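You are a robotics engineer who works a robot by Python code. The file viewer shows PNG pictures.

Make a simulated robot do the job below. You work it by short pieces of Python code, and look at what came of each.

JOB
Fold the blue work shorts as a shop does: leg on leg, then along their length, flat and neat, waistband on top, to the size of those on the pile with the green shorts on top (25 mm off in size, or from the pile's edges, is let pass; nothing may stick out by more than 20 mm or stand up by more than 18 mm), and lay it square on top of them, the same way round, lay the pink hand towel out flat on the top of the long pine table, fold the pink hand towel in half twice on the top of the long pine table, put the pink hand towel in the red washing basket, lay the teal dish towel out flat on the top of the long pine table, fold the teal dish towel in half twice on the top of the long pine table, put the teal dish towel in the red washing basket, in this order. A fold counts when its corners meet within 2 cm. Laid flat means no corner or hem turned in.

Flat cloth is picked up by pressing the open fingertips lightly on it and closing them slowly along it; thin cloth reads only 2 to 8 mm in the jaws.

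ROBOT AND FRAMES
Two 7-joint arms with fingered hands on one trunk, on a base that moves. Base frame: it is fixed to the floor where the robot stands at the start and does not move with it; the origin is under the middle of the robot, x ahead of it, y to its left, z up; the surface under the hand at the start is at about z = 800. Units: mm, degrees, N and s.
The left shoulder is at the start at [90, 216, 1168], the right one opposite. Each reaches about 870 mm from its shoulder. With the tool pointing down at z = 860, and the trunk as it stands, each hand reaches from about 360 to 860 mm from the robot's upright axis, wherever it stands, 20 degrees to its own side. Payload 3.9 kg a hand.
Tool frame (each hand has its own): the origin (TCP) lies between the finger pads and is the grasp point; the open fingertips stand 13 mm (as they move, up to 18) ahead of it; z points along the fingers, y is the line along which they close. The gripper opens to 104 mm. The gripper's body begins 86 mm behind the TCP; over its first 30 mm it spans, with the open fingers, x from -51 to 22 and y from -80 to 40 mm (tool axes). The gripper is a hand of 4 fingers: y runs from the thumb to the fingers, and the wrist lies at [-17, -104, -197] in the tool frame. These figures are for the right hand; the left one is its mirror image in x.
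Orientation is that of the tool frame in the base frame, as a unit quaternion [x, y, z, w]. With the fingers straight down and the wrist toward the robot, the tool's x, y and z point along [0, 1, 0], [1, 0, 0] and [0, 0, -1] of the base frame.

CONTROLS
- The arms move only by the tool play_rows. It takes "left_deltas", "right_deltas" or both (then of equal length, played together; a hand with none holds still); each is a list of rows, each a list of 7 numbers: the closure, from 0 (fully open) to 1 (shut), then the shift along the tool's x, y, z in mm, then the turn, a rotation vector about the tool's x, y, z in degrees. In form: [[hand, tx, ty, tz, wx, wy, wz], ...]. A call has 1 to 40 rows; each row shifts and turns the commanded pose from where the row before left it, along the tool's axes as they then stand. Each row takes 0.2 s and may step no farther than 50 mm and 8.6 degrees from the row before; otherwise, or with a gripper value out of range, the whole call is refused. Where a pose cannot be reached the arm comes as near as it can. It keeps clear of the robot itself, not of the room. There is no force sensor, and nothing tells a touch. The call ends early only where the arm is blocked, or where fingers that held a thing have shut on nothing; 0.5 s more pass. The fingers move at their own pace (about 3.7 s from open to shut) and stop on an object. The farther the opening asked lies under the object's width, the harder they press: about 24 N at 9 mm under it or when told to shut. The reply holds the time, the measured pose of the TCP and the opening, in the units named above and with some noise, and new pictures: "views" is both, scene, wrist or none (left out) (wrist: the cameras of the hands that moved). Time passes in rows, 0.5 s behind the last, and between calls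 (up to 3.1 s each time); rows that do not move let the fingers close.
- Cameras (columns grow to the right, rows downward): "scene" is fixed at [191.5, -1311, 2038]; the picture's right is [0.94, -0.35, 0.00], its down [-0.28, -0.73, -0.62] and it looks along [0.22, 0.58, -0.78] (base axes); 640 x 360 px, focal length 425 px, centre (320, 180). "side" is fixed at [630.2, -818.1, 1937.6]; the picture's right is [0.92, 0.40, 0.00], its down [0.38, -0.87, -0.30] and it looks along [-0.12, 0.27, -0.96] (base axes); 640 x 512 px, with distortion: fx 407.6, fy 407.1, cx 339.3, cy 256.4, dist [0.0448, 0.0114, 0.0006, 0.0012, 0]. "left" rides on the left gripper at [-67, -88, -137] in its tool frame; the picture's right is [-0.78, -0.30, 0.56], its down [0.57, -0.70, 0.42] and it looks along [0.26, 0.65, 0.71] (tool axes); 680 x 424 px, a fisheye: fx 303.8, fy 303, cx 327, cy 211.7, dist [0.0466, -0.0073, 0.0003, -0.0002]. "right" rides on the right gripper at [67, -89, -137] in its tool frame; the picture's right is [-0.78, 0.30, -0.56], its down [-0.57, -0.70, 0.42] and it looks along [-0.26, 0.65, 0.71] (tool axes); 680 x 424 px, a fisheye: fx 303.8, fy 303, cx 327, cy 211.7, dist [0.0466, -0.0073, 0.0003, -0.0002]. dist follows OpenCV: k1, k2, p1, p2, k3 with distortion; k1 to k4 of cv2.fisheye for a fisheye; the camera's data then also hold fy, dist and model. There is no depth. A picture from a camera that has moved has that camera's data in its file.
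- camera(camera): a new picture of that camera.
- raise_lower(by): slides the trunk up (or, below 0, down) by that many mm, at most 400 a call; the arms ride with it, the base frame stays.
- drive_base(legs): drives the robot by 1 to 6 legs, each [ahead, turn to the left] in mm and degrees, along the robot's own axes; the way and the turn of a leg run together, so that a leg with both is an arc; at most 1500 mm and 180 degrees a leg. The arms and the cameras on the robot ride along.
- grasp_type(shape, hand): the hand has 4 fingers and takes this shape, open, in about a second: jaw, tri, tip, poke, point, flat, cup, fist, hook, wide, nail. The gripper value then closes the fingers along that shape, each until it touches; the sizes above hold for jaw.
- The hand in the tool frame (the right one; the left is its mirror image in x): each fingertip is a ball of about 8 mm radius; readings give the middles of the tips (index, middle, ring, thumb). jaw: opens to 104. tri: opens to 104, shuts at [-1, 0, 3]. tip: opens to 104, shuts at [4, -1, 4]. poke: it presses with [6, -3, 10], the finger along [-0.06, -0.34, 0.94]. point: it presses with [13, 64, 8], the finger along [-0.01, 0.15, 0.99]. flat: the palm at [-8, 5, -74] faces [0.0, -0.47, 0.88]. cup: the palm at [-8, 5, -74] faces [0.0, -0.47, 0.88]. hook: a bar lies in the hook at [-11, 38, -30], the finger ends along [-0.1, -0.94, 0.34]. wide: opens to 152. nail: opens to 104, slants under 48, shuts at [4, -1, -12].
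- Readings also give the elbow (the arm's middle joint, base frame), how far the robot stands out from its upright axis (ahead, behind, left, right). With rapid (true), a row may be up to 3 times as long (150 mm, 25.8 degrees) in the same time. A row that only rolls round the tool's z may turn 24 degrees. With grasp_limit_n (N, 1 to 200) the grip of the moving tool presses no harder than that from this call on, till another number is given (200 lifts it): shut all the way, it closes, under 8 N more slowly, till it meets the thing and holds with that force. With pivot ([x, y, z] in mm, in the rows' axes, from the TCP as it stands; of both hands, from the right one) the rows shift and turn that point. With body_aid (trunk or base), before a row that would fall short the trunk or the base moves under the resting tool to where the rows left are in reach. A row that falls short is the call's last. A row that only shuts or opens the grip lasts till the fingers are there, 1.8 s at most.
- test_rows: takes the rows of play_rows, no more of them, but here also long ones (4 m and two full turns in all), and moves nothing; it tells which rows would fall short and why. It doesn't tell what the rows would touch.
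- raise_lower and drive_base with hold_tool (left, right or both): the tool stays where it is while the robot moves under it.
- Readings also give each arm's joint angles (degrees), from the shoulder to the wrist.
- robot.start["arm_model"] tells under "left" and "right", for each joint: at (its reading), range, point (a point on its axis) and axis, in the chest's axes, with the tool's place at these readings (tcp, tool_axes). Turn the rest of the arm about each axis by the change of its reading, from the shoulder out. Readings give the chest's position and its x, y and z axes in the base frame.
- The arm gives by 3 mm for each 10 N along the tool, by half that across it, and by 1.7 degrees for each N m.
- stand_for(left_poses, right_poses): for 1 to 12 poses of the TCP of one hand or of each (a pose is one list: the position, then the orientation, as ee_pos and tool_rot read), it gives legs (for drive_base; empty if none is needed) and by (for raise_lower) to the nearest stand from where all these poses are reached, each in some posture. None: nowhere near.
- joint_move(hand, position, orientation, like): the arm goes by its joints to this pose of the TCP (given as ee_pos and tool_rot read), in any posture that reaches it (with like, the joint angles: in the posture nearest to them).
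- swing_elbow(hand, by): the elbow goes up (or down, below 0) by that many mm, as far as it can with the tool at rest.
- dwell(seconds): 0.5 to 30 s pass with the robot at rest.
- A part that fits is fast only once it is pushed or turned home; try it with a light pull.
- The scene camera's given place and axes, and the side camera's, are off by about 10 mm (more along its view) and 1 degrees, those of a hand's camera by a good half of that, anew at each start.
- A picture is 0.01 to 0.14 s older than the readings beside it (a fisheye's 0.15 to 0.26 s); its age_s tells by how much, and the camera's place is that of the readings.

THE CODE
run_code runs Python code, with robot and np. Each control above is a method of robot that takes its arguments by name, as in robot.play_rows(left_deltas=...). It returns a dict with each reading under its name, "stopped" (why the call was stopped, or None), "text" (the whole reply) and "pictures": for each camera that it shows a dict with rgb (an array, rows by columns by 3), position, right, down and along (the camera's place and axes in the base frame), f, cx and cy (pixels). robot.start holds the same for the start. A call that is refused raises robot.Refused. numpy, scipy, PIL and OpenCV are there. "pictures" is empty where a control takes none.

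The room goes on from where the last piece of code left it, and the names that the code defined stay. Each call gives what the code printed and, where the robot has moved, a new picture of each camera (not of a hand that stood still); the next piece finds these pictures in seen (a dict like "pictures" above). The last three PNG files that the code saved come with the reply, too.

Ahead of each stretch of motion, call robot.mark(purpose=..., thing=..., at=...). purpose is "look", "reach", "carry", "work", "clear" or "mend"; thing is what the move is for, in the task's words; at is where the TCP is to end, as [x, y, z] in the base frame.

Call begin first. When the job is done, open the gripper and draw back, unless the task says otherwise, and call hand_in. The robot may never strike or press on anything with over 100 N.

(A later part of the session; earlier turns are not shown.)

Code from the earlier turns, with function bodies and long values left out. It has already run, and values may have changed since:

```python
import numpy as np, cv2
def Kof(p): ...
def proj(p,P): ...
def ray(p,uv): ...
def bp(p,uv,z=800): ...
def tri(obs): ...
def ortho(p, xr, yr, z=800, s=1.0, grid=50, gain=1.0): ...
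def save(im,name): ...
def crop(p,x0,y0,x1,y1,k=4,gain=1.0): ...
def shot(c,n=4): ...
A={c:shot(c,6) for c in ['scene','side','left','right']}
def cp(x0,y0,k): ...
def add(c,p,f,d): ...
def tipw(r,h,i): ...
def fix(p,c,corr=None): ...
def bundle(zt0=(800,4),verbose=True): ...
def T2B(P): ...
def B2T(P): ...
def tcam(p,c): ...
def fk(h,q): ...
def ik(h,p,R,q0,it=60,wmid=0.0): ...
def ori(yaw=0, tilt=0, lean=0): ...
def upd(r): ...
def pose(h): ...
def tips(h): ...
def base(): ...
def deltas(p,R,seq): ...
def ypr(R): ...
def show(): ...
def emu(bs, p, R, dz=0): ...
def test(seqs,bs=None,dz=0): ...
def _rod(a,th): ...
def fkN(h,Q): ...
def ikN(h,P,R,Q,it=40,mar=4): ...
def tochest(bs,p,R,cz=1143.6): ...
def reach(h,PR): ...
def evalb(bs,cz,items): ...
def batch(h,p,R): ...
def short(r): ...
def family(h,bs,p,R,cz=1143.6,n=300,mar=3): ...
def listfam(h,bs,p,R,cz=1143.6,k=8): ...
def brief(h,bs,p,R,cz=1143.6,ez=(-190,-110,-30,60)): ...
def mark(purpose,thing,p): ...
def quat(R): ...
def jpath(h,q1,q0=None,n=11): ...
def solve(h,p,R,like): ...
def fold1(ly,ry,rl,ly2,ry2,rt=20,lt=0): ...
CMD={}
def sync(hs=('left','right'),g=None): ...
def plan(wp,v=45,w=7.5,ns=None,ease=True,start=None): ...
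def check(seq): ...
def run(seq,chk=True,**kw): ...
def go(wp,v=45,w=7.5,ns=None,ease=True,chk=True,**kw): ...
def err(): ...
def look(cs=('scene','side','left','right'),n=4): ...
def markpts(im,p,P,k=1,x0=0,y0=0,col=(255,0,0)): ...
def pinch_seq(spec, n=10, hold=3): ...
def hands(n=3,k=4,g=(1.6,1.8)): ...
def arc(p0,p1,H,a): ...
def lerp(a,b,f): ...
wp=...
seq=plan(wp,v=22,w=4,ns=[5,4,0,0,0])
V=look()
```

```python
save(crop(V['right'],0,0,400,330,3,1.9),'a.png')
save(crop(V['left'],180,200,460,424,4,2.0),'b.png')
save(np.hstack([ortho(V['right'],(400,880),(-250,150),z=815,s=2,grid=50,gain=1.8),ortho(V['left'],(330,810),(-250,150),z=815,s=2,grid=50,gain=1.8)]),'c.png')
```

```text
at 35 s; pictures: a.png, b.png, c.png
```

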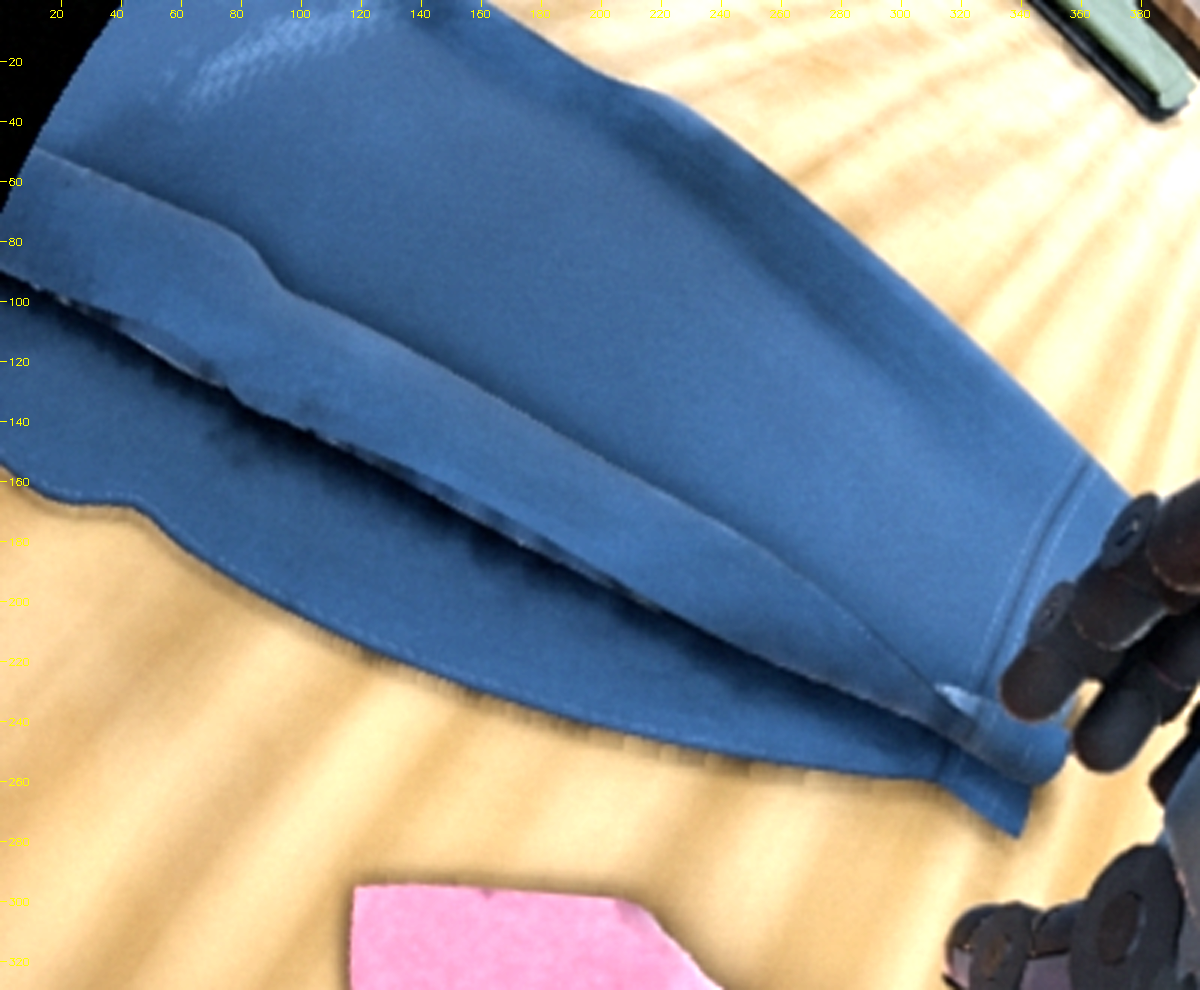

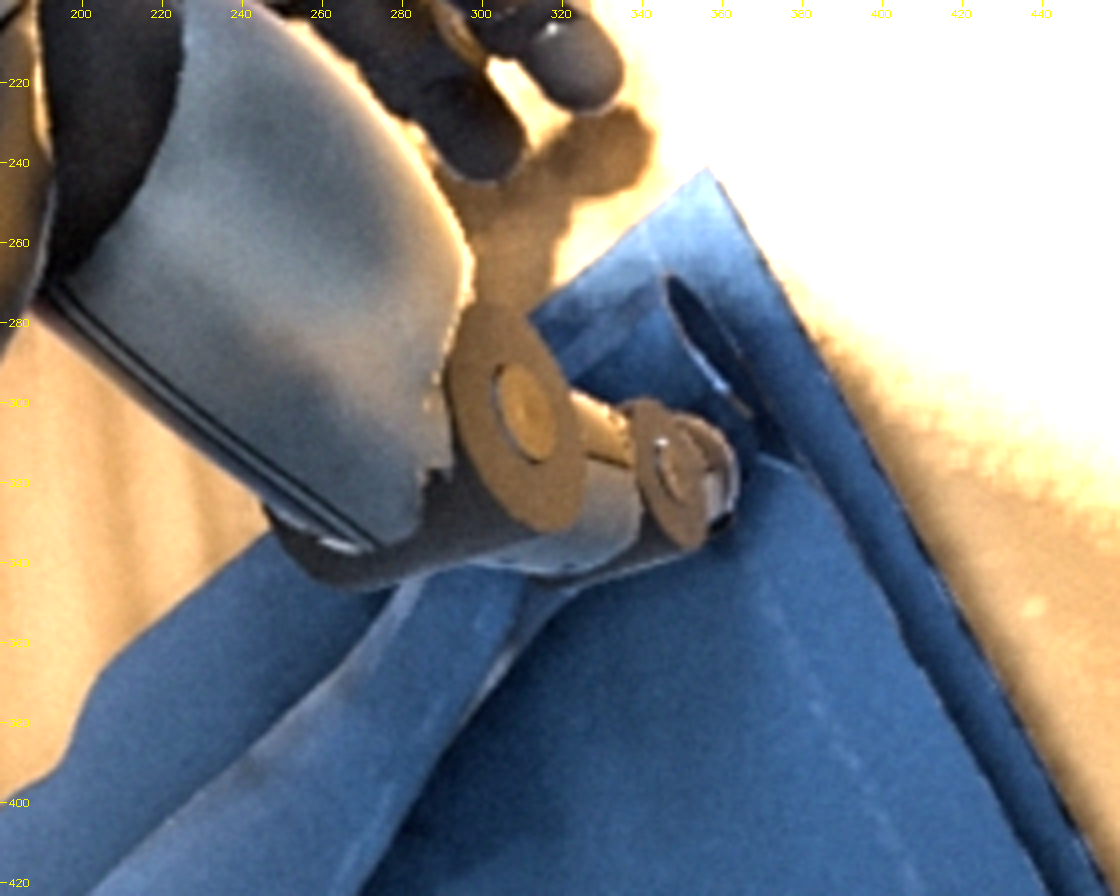

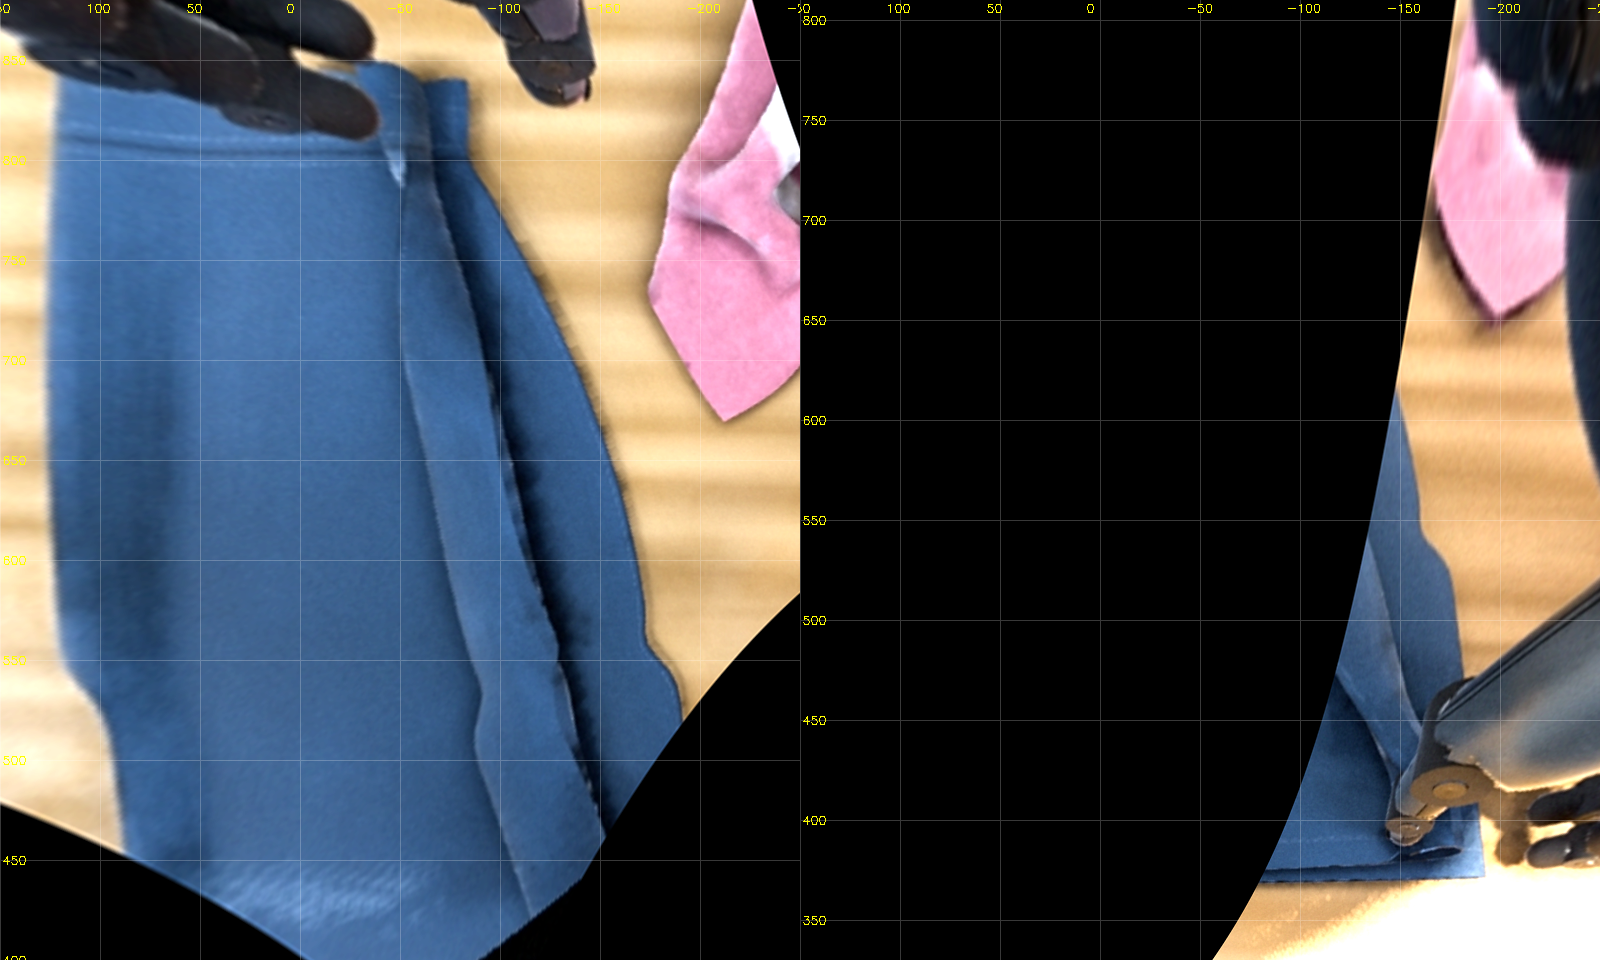

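```python
wl=[([393,-197,820],ori(-92,2),0.62),([393,-212,818.5],ori(-92,5),0.72),([393,-228,820],ori(-92,7),0.78),([400,-215,870],ori(-92,7),0.7),([470,-40,930],ori(-90,3),0.55),([560,125,900],ori(-90,2),0.45)]
seq=plan({'left':wl},v=45,ns=[3,3,3,0,0,0]); print(len(seq['left']),check(seq))
```

```text
22 None
at 35 s; pictures: scene, side
```

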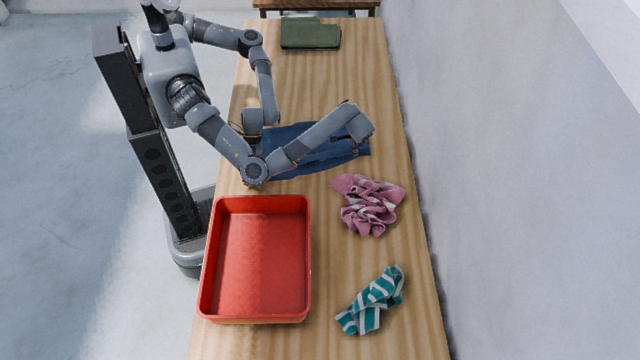

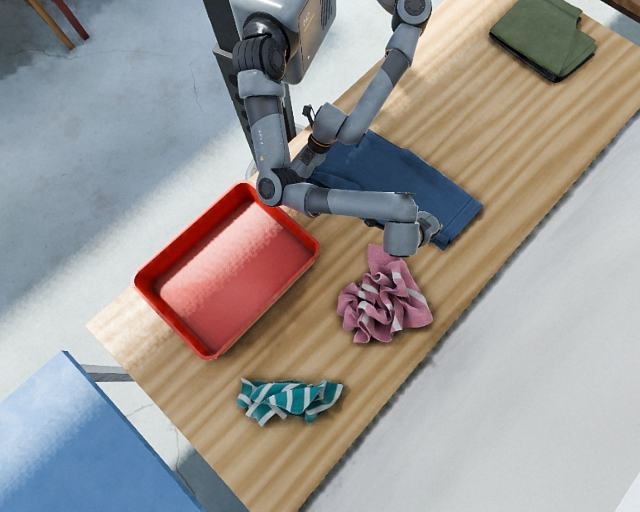

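```python
mark('work','blue work shorts',[560,125,900])
r=run(seq,chk=False); err()
V=look()
save(ortho(V['side'],(300,900),(-300,300),z=808,s=1.6,grid=50),'a.png')
```

```text
left cmd [560. 125. 900.] g 0.45 err [-0.1 -0.7  0.3] rot [-0.2  0.  -0. ] gap 55.1 
    tipsT [[549.7, 89.0, 897.4], [570.5, 88.1, 897.5], [592.7, 87.9, 901.7], [560.1, 161.6, 895.5]] 
    tool [[-10.2, 35.2, 4.3], [10.6, 36.1, 4.2], [32.8, 36.5, 0.0], [0.2, -37.4, 3.4]]
right cmd [ 770. -150.  930.] g 0.60 err [ 0.7 -1.1 -0.6] rot [ 0.  -0.2 -0.1] gap 40.3 
    tipsT [[762.1, -123.4, 925.6], [782.0, -123.5, 926.5], [802.5, -122.9, 932.4], [770.9, -180.1, 926.3]] 
    tool [[8.9, 27.7, 3.0], [-11.0, 27.6, 3.9], [-32.0, 28.1, -0.1], [0.2, -29.0, 3.1]]
at 40 s; pictures: scene, left, side, a.png
```

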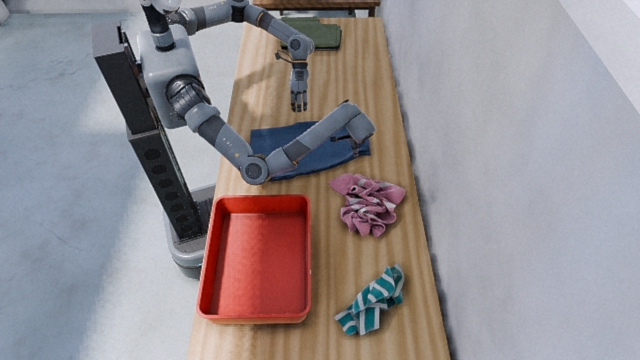

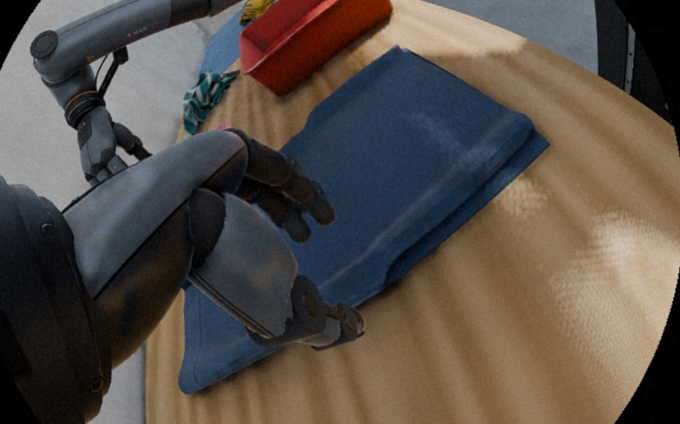

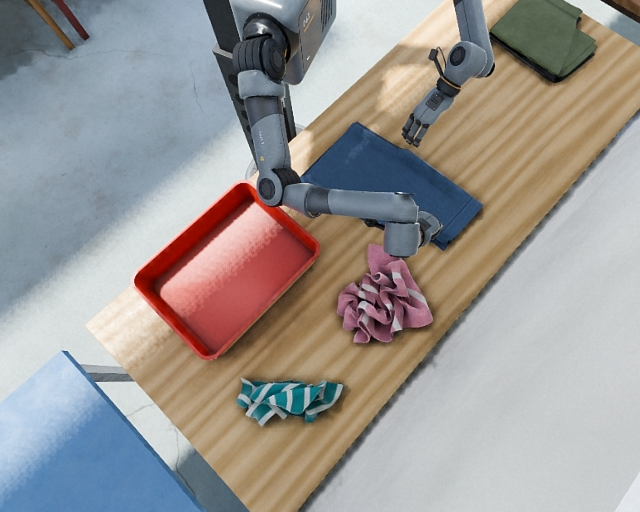

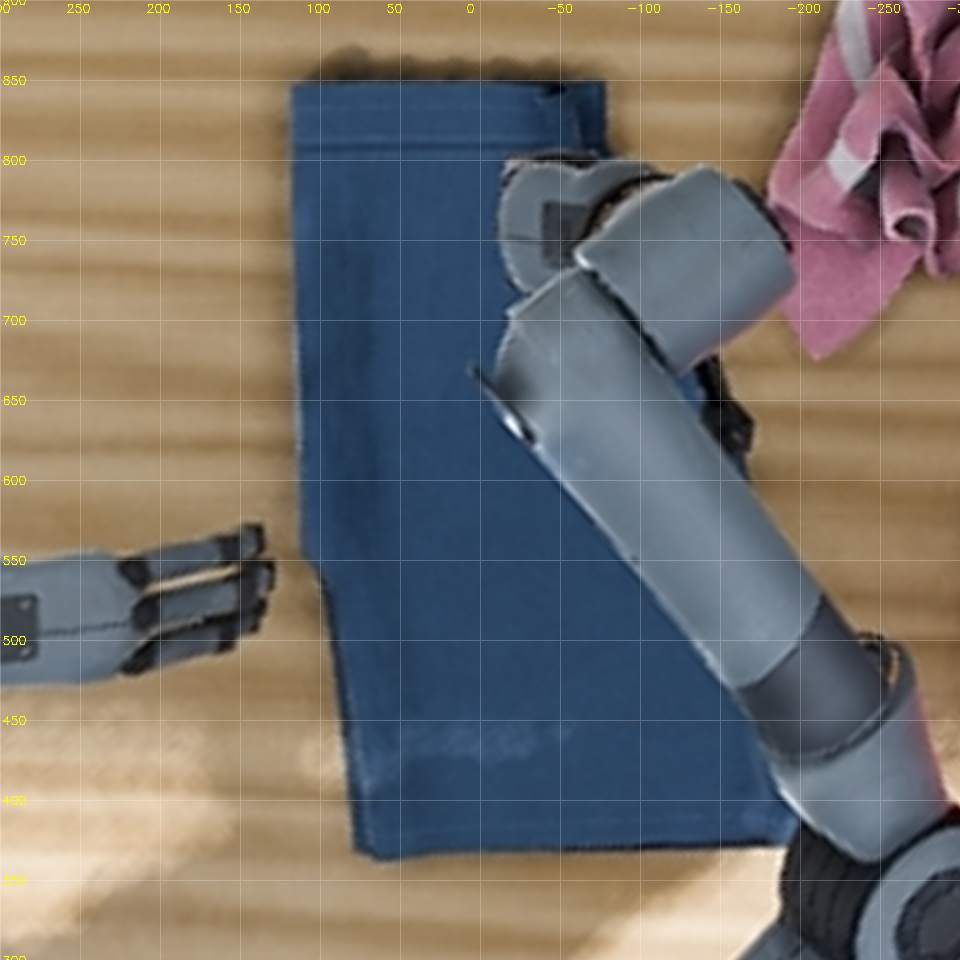

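```python
save(crop(V['right'],0,0,400,330,3,1.9),'a.png')
save(crop(V['left'],160,20,570,410,3,1.9),'b.png')
save(np.hstack([ortho(V['right'],(330,880),(-250,150),z=808,s=2,grid=50,gain=1.8),ortho(V['left'],(330,880),(-250,150),z=808,s=2,grid=50,gain=1.8)]),'c.png')
```

```text
at 40 s; pictures: a.png, b.png, c.png
```

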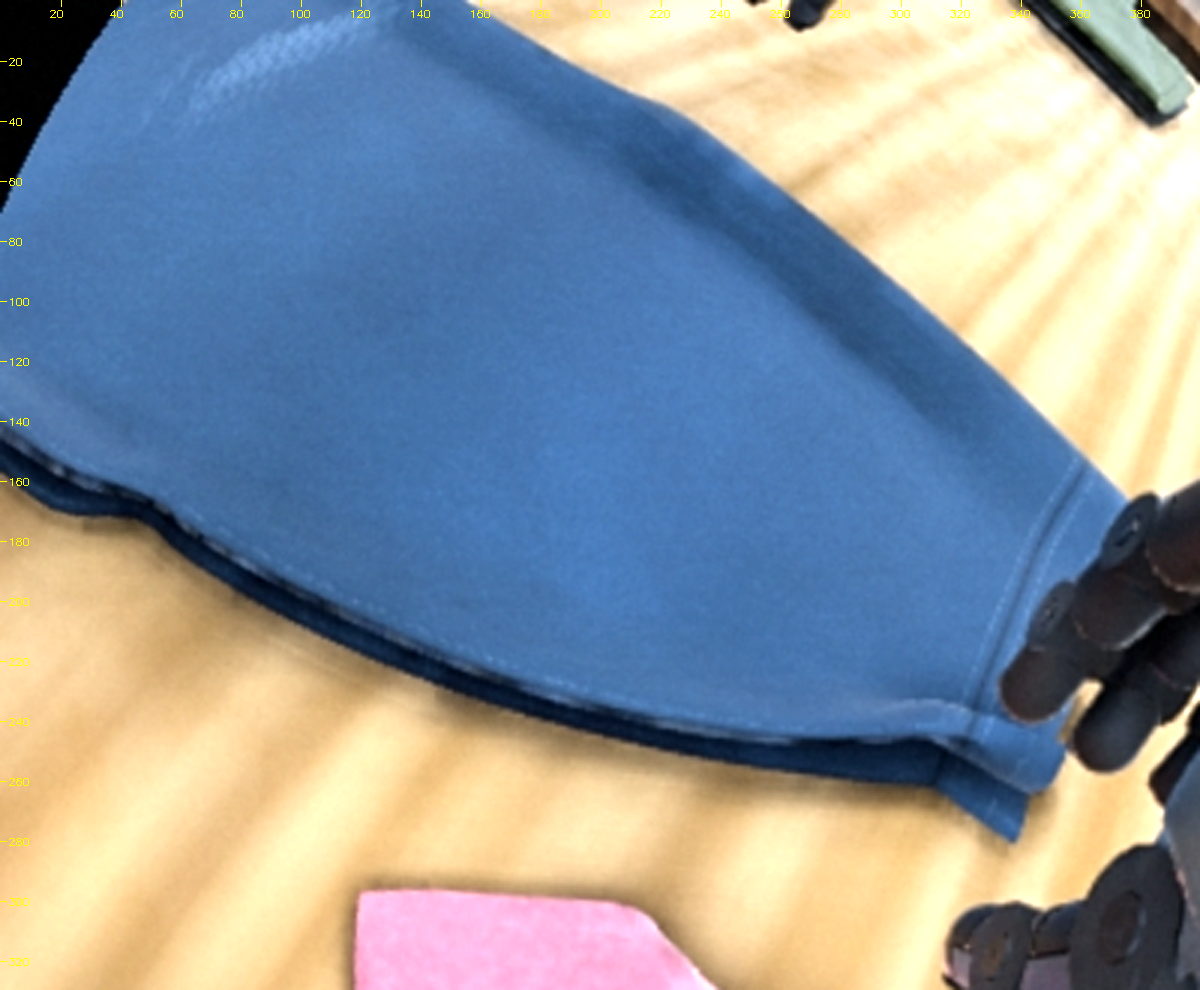

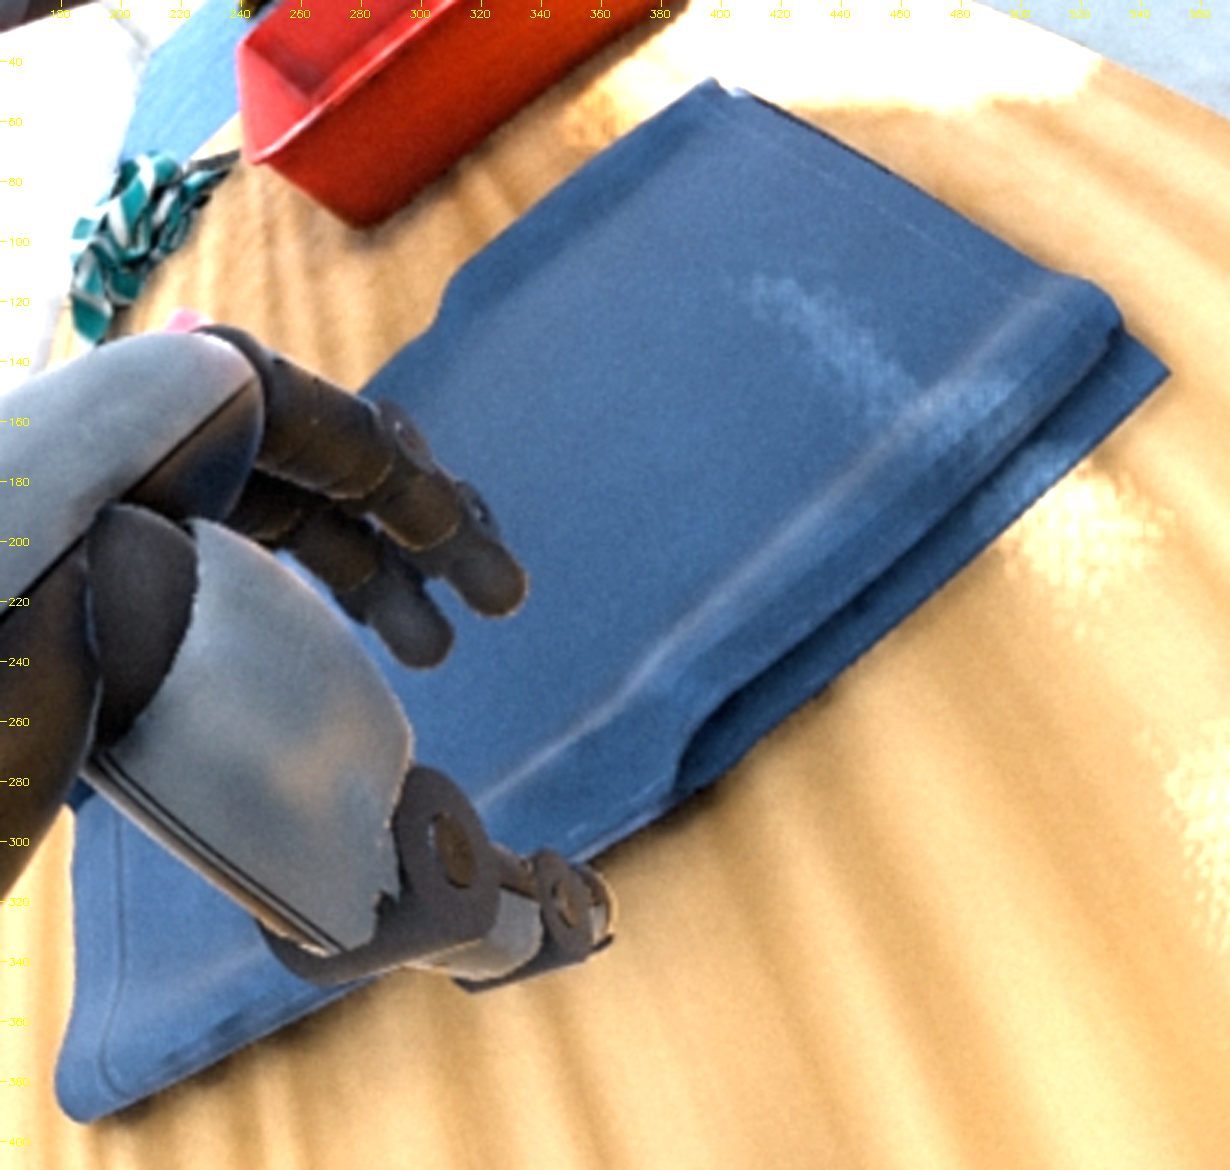

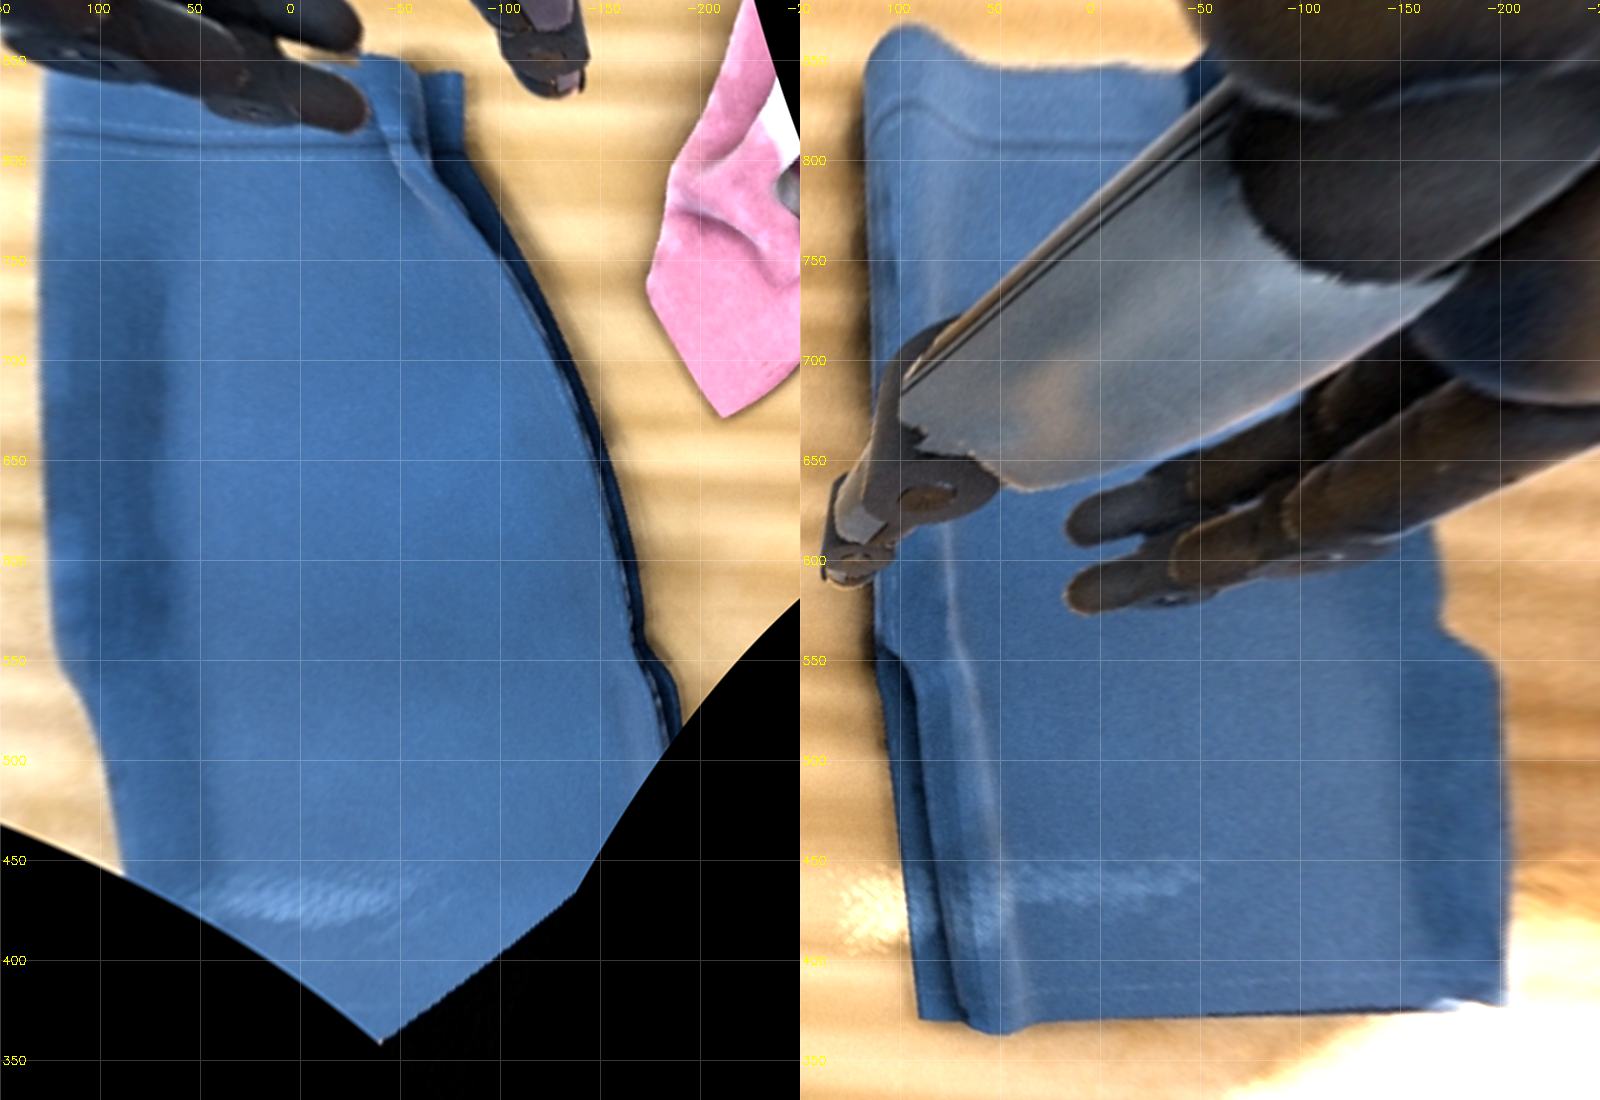

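```python
wr=[([812,-62,870],ori(90,0,-5),0.3),([819,-54,824],ori(90,-1,-3),0.3),([819,-78,823.5],ori(90,-1,-3),0.45),([819,-110,824],ori(90,0,-3),0.55),([790,-135,865],ori(90,1,0),0.52),([640,-152,880],ori(90,3),0.47),([572,-150,850],ori(90,3.5),0.47)]
wl=[([560,125,900],ori(-90,2),0.45)]*4+[([565,110,885],ori(-90,3),0.47),([571,96,865],ori(-90,3.5),0.47),([572,93,850],ori(-90,3.5),0.47)]
seq=plan({'left':wl,'right':wr},v=45,ns=[4,3,3,3,0,0,0]); print(len(seq['left']),check(seq))
mark('work','blue work shorts',[572,-150,850])
r=run(seq); err()
V=look()
save(ortho(V['side'],(300,900),(-300,300),z=808,s=1.6,grid=50),'a.png')
```

```text
22 None
left cmd [572.  93. 850.] g 0.47 err [-0.1 -0.6 -0.3] rot [-0.  -0.3  0.1] gap 56.0 
    tipsT [[561.6, 57.0, 847.6], [582.4, 56.1, 847.7], [604.6, 56.9, 851.6], [572.1, 129.5, 844.0]] 
    tool [[-10.2, 35.2, 4.3], [10.6, 36.1, 4.2], [32.8, 35.5, 0.1], [0.2, -37.4, 3.4]]
right cmd [ 572. -150.  850.] g 0.47 err [ 0.6 -0.7  0.3] rot [ 0.2 -0.1 -0. ] gap 54.5 
    tipsT [[562.4, -115.0, 848.8], [582.7, -115.2, 848.4], [605.5, -115.6, 851.6], [572.9, -186.2, 845.0]] 
    tool [[10.2, 35.6, 3.5], [-10.1, 35.3, 3.9], [-32.9, 35.1, 0.8], [-0.2, -35.8, 3.3]]
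at 45 s; pictures: scene, right, left, side, a.png
```

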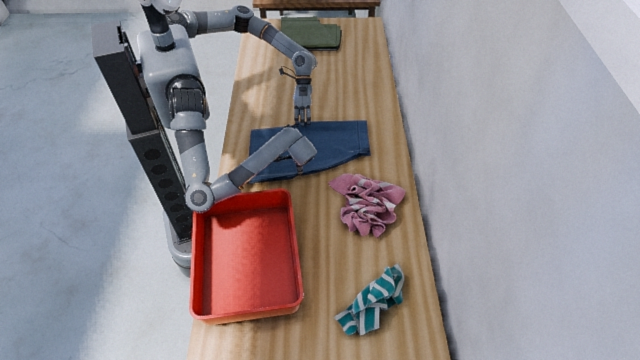

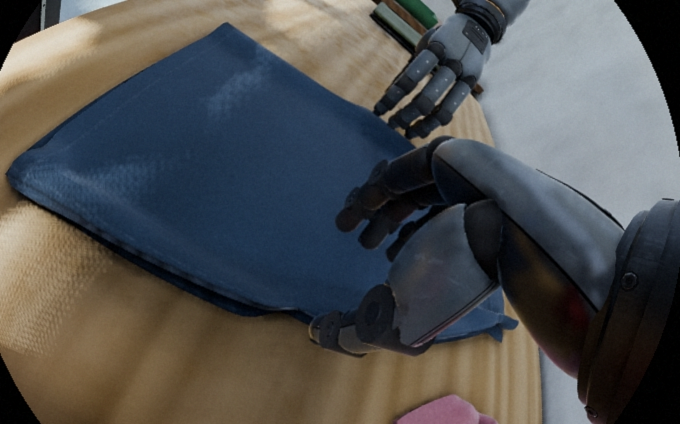

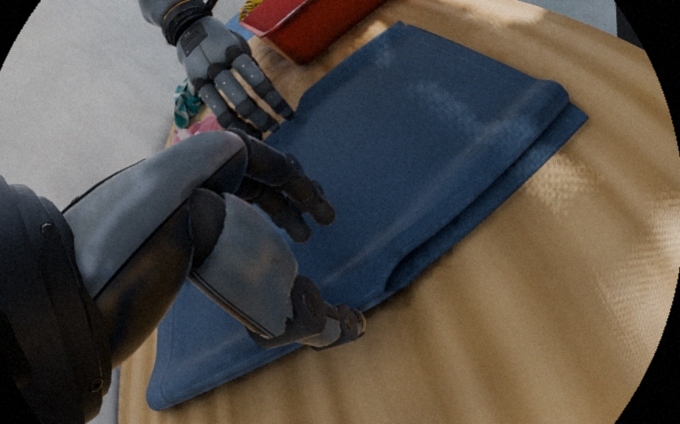

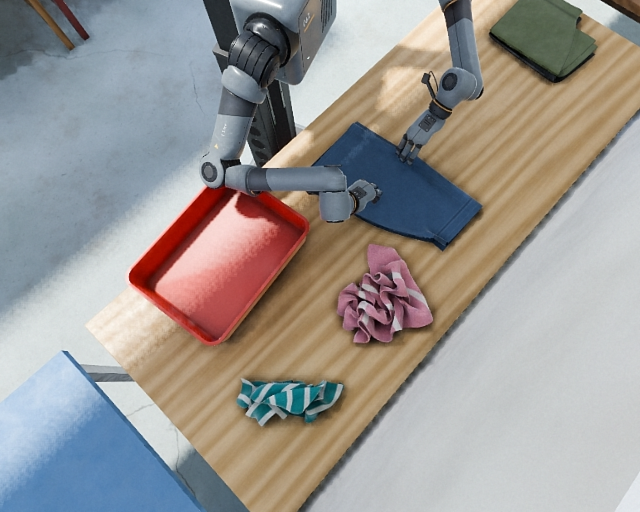

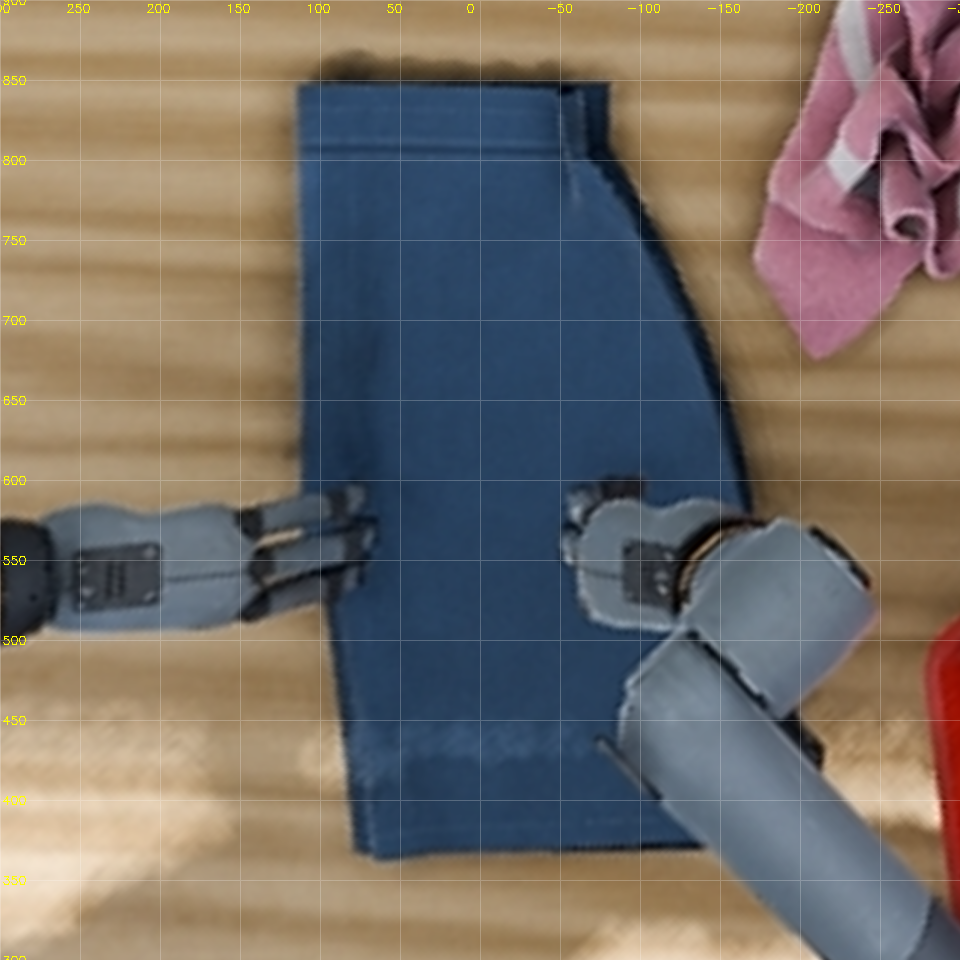

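```python
show()
save(crop(V['side'],110,130,340,370,5,1.2),'a.png')
save(crop(V['scene'],160,150,340,340,6,1.2),'b.png')
save(np.hstack([ortho(V['side'],(150,700),(-850,-200),z=890,s=1.2,grid=50),ortho(tcam(A['side'],'side'),(150,700),(-850,-200),z=890,s=1.2,grid=50)]),'c.png')
```

```text
t 44.7 stopped None base [96.  35.6 19.4] chest z 1142.1
left [571.9  92.4 849.7] ypr [-90.1   3.5  -0.3] gap 56.0 q [71.0, 34.0, -79.0, 77.0, -61.0, 56.0, 112.0] elb [ 335.  432. 1087.]
   tips [[-10.2, 35.2, 4.3], [10.6, 36.1, 4.2], [32.8, 35.5, 0.1], [0.2, -37.4, 3.4]]
right [ 572.6 -150.7  850.3] ypr [90.   3.3 -0.1] gap 54.5 q [-15.0, 45.0, 20.0, 127.0, 88.0, -91.0, -52.0] elb [ 264. -368.  948.]
   tips [[10.2, 35.6, 3.5], [-10.1, 35.3, 3.9], [-32.9, 35.1, 0.8], [-0.2, -35.8, 3.3]]
at 45 s; pictures: a.png, b.png, c.png
```

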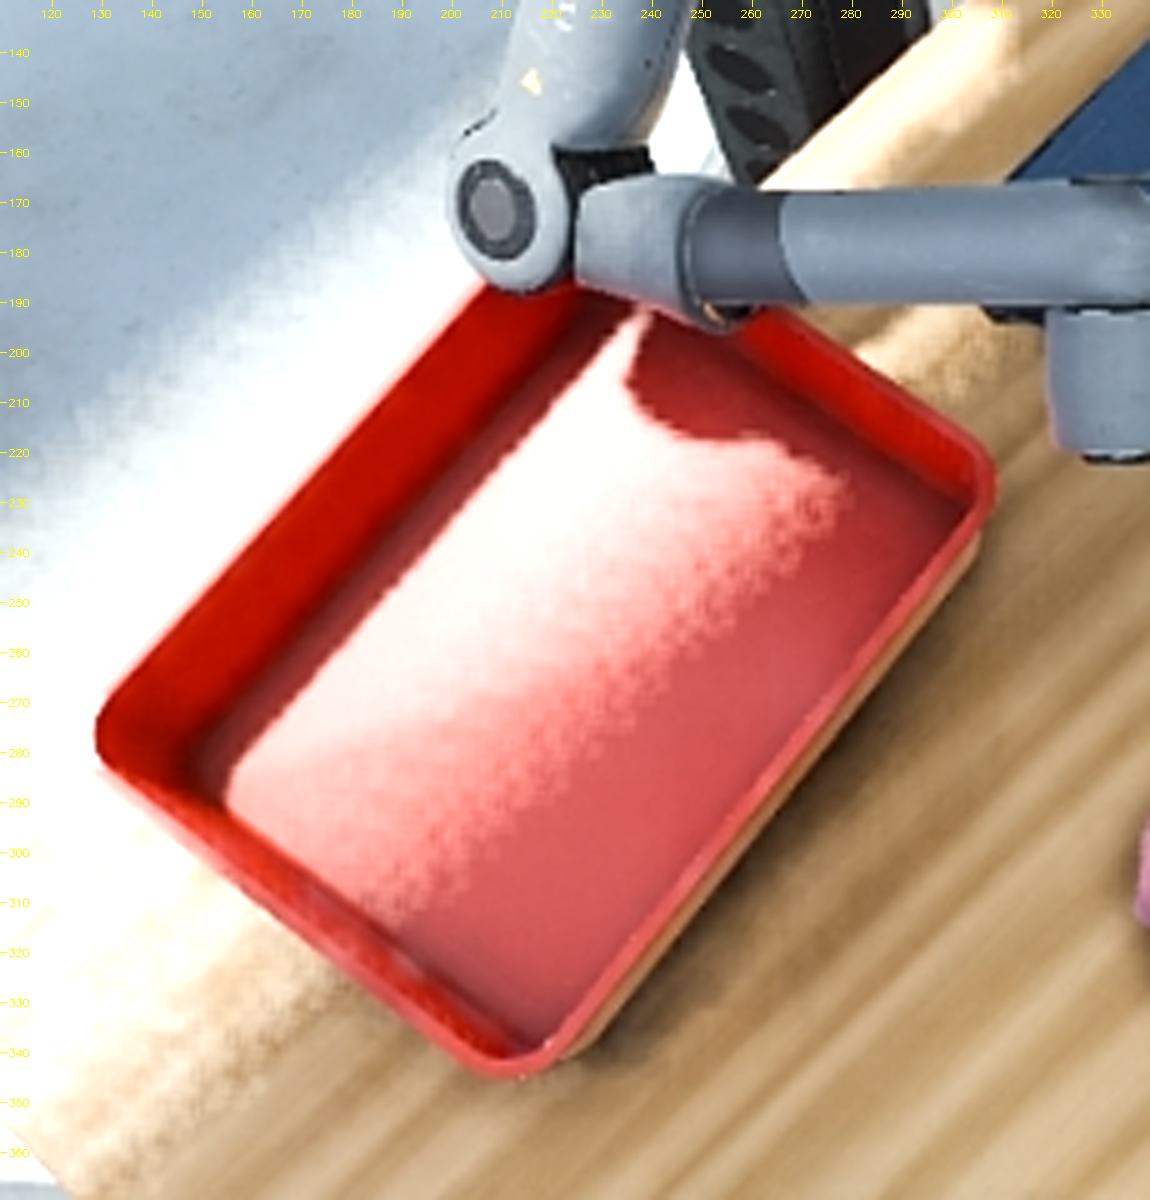

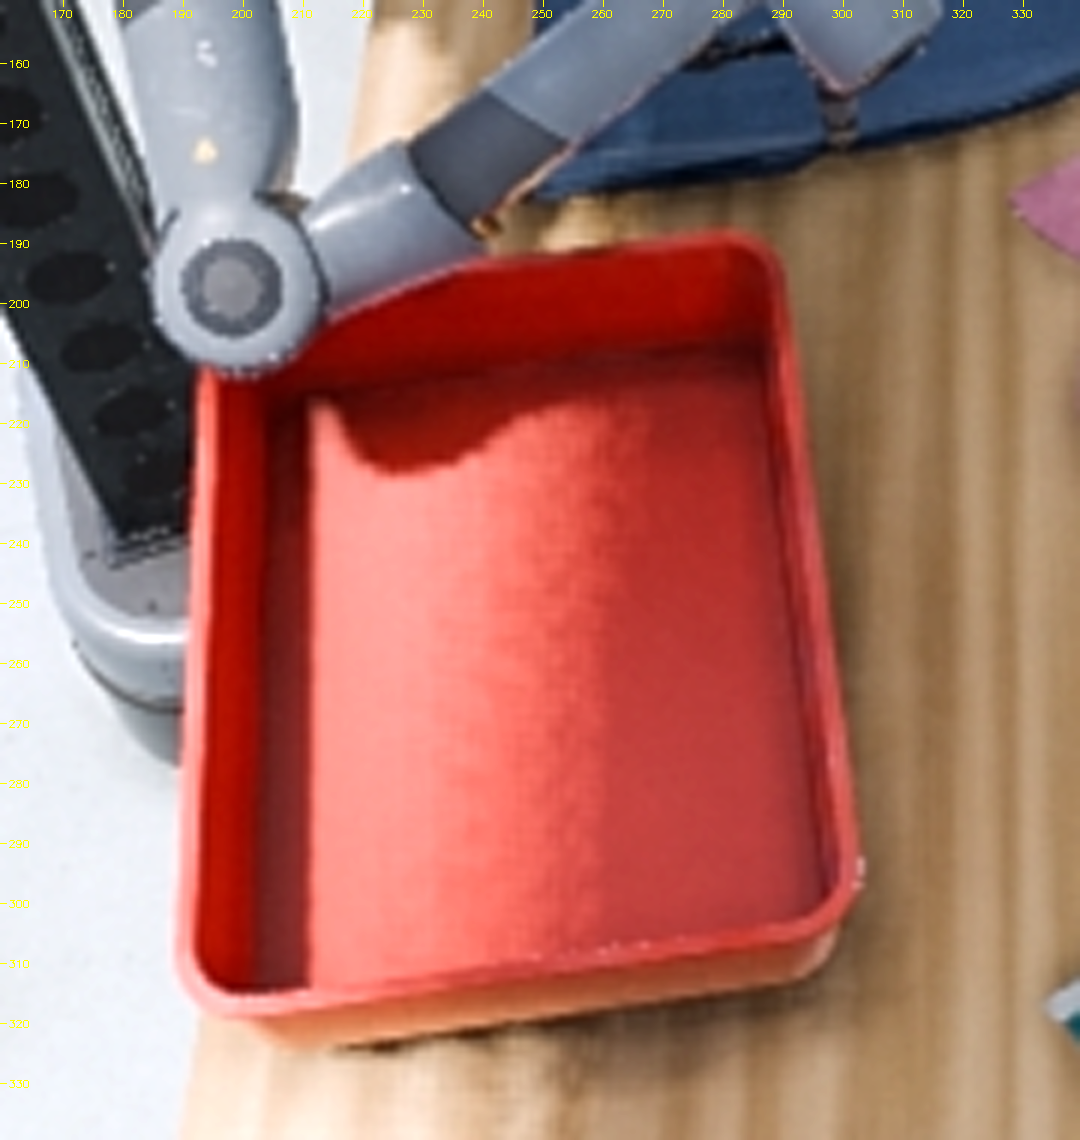

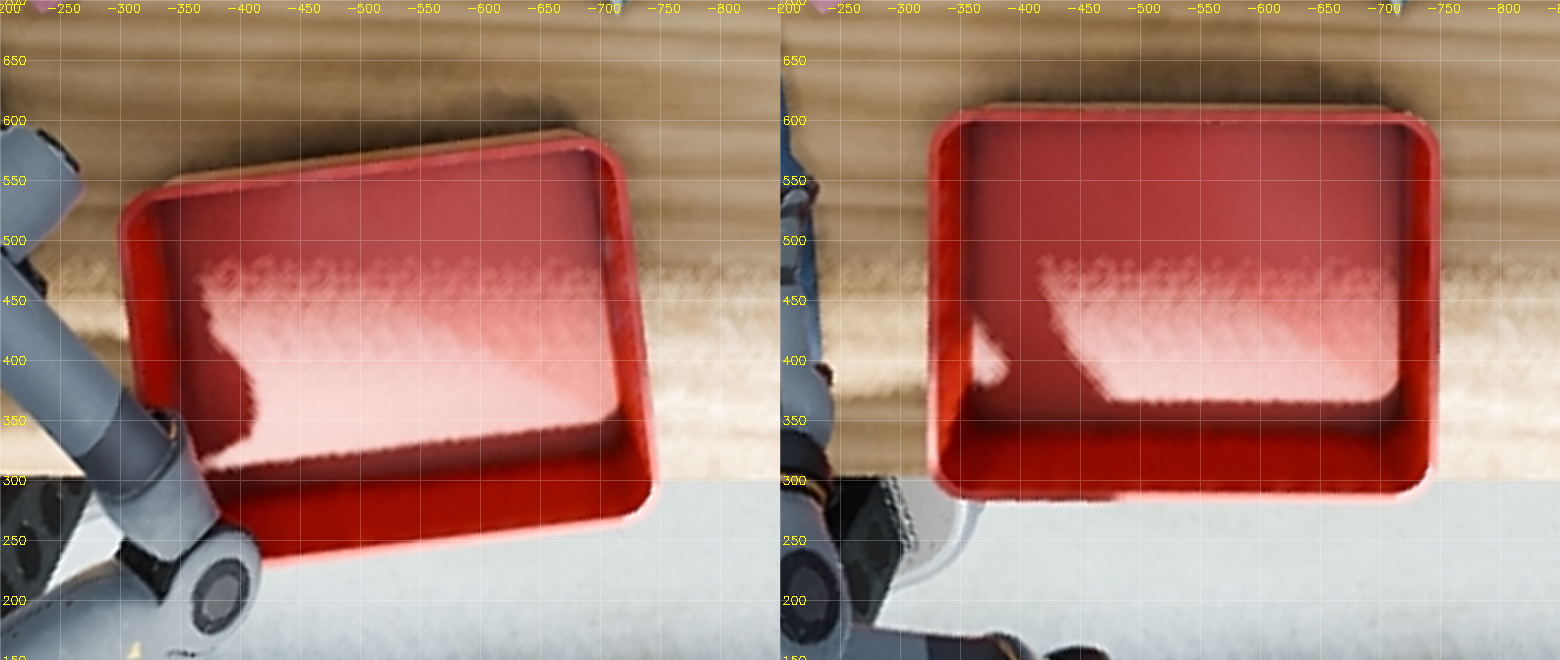

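```python
mark('mend','red washing basket',CMD['right'][0])
r=upd(robot.raise_lower(by=90,hold_tool='both')); show()
V=look(('side','scene'))
save(np.hstack([ortho(V['side'],(150,700),(-850,-200),z=890,s=1.2,grid=50),ortho(tcam(A['side'],'side'),(150,700),(-850,-200),z=890,s=1.2,grid=50)]),'c.png')
```

```text
t 46.8 stopped None base [96.  35.6 19.4] chest z 1231.8
left [571.7  92.  849.2] ypr [-90.2   3.6   0. ] gap 56.0 q [63.0, 28.0, -81.0, 68.0, -63.0, 52.0, 103.0] elb [ 329.  414. 1129.]
   tips [[-10.2, 35.2, 4.3], [10.6, 36.1, 4.2], [32.8, 35.5, 0.1], [0.2, -37.4, 3.4]]
right [ 572.5 -151.2  848.9] ypr [90.   3.4 -0. ] gap 54.5 q [-17.0, 41.0, 11.0, 119.0, 80.0, -84.0, -62.0] elb [ 248. -355. 1022.]
   tips [[10.2, 35.6, 3.5], [-10.1, 35.3, 3.9], [-32.9, 35.1, 0.8], [-0.2, -35.8, 3.3]]
at 47 s; pictures: scene, side, c.png
```

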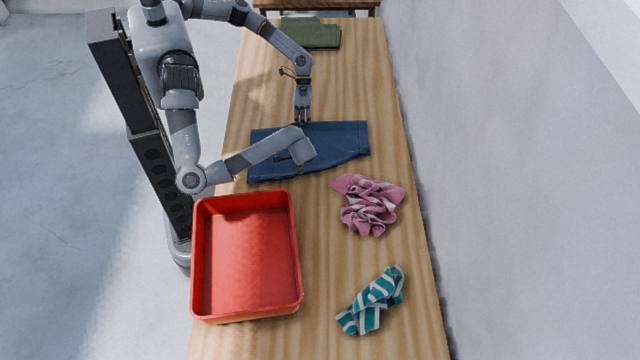

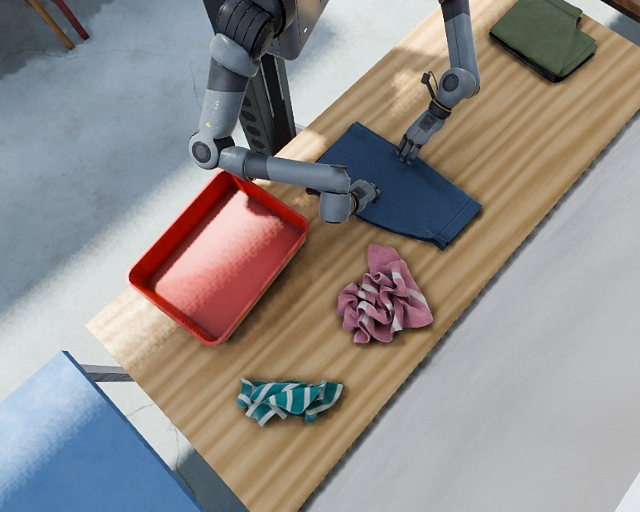

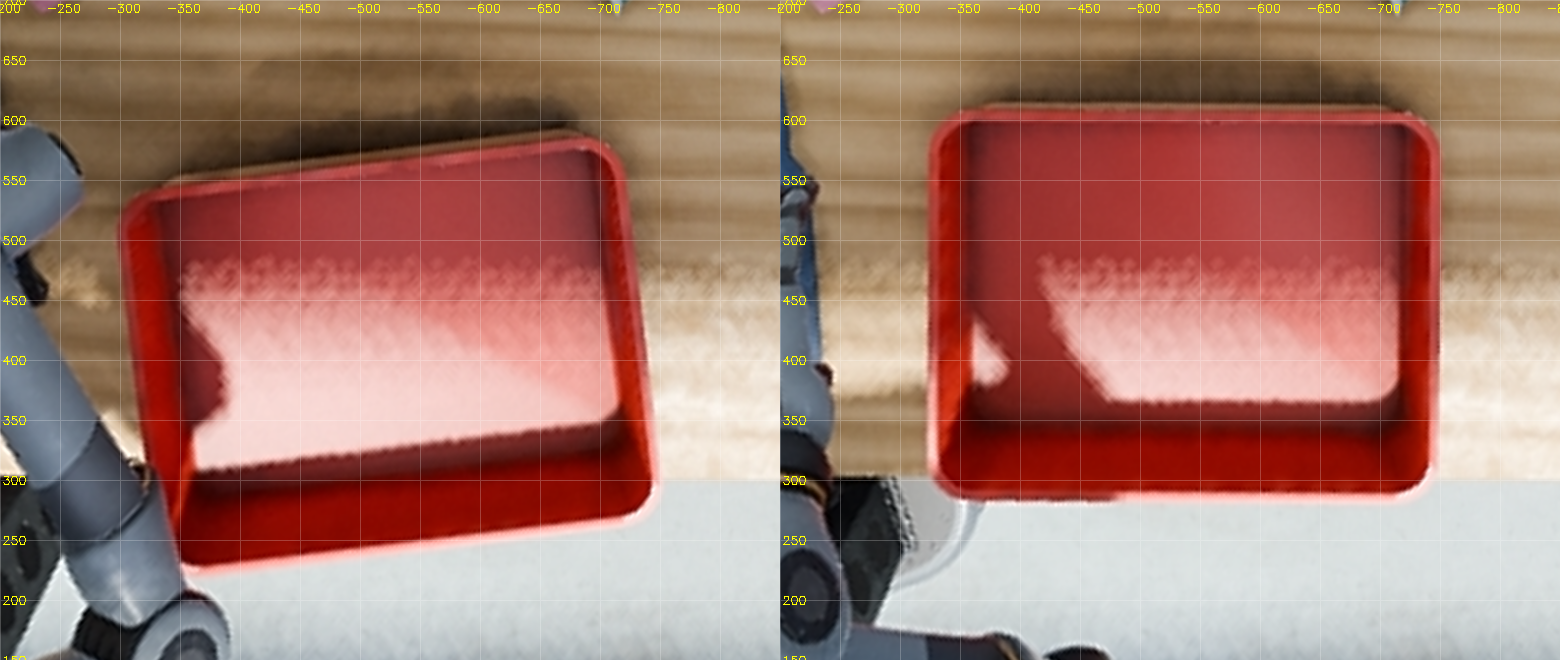

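```python
sync(); CMD['left']=(CMD['left'][0],ori(-90,3.5),0.47); CMD['right']=(CMD['right'][0],ori(90,3.5),0.47)
V=look()
save(np.hstack([ortho(V['right'],(450,700),(-250,-50),z=803,s=3.5,grid=25,gain=1.8),ortho(V['left'],(450,700),(0,200),z=806,s=3.5,grid=25,gain=1.8)]),'a.png')
save(crop(V['right'],400,260,560,400,7,2.0),'b.png')
```

```text
at 47 s; pictures: a.png, b.png
```

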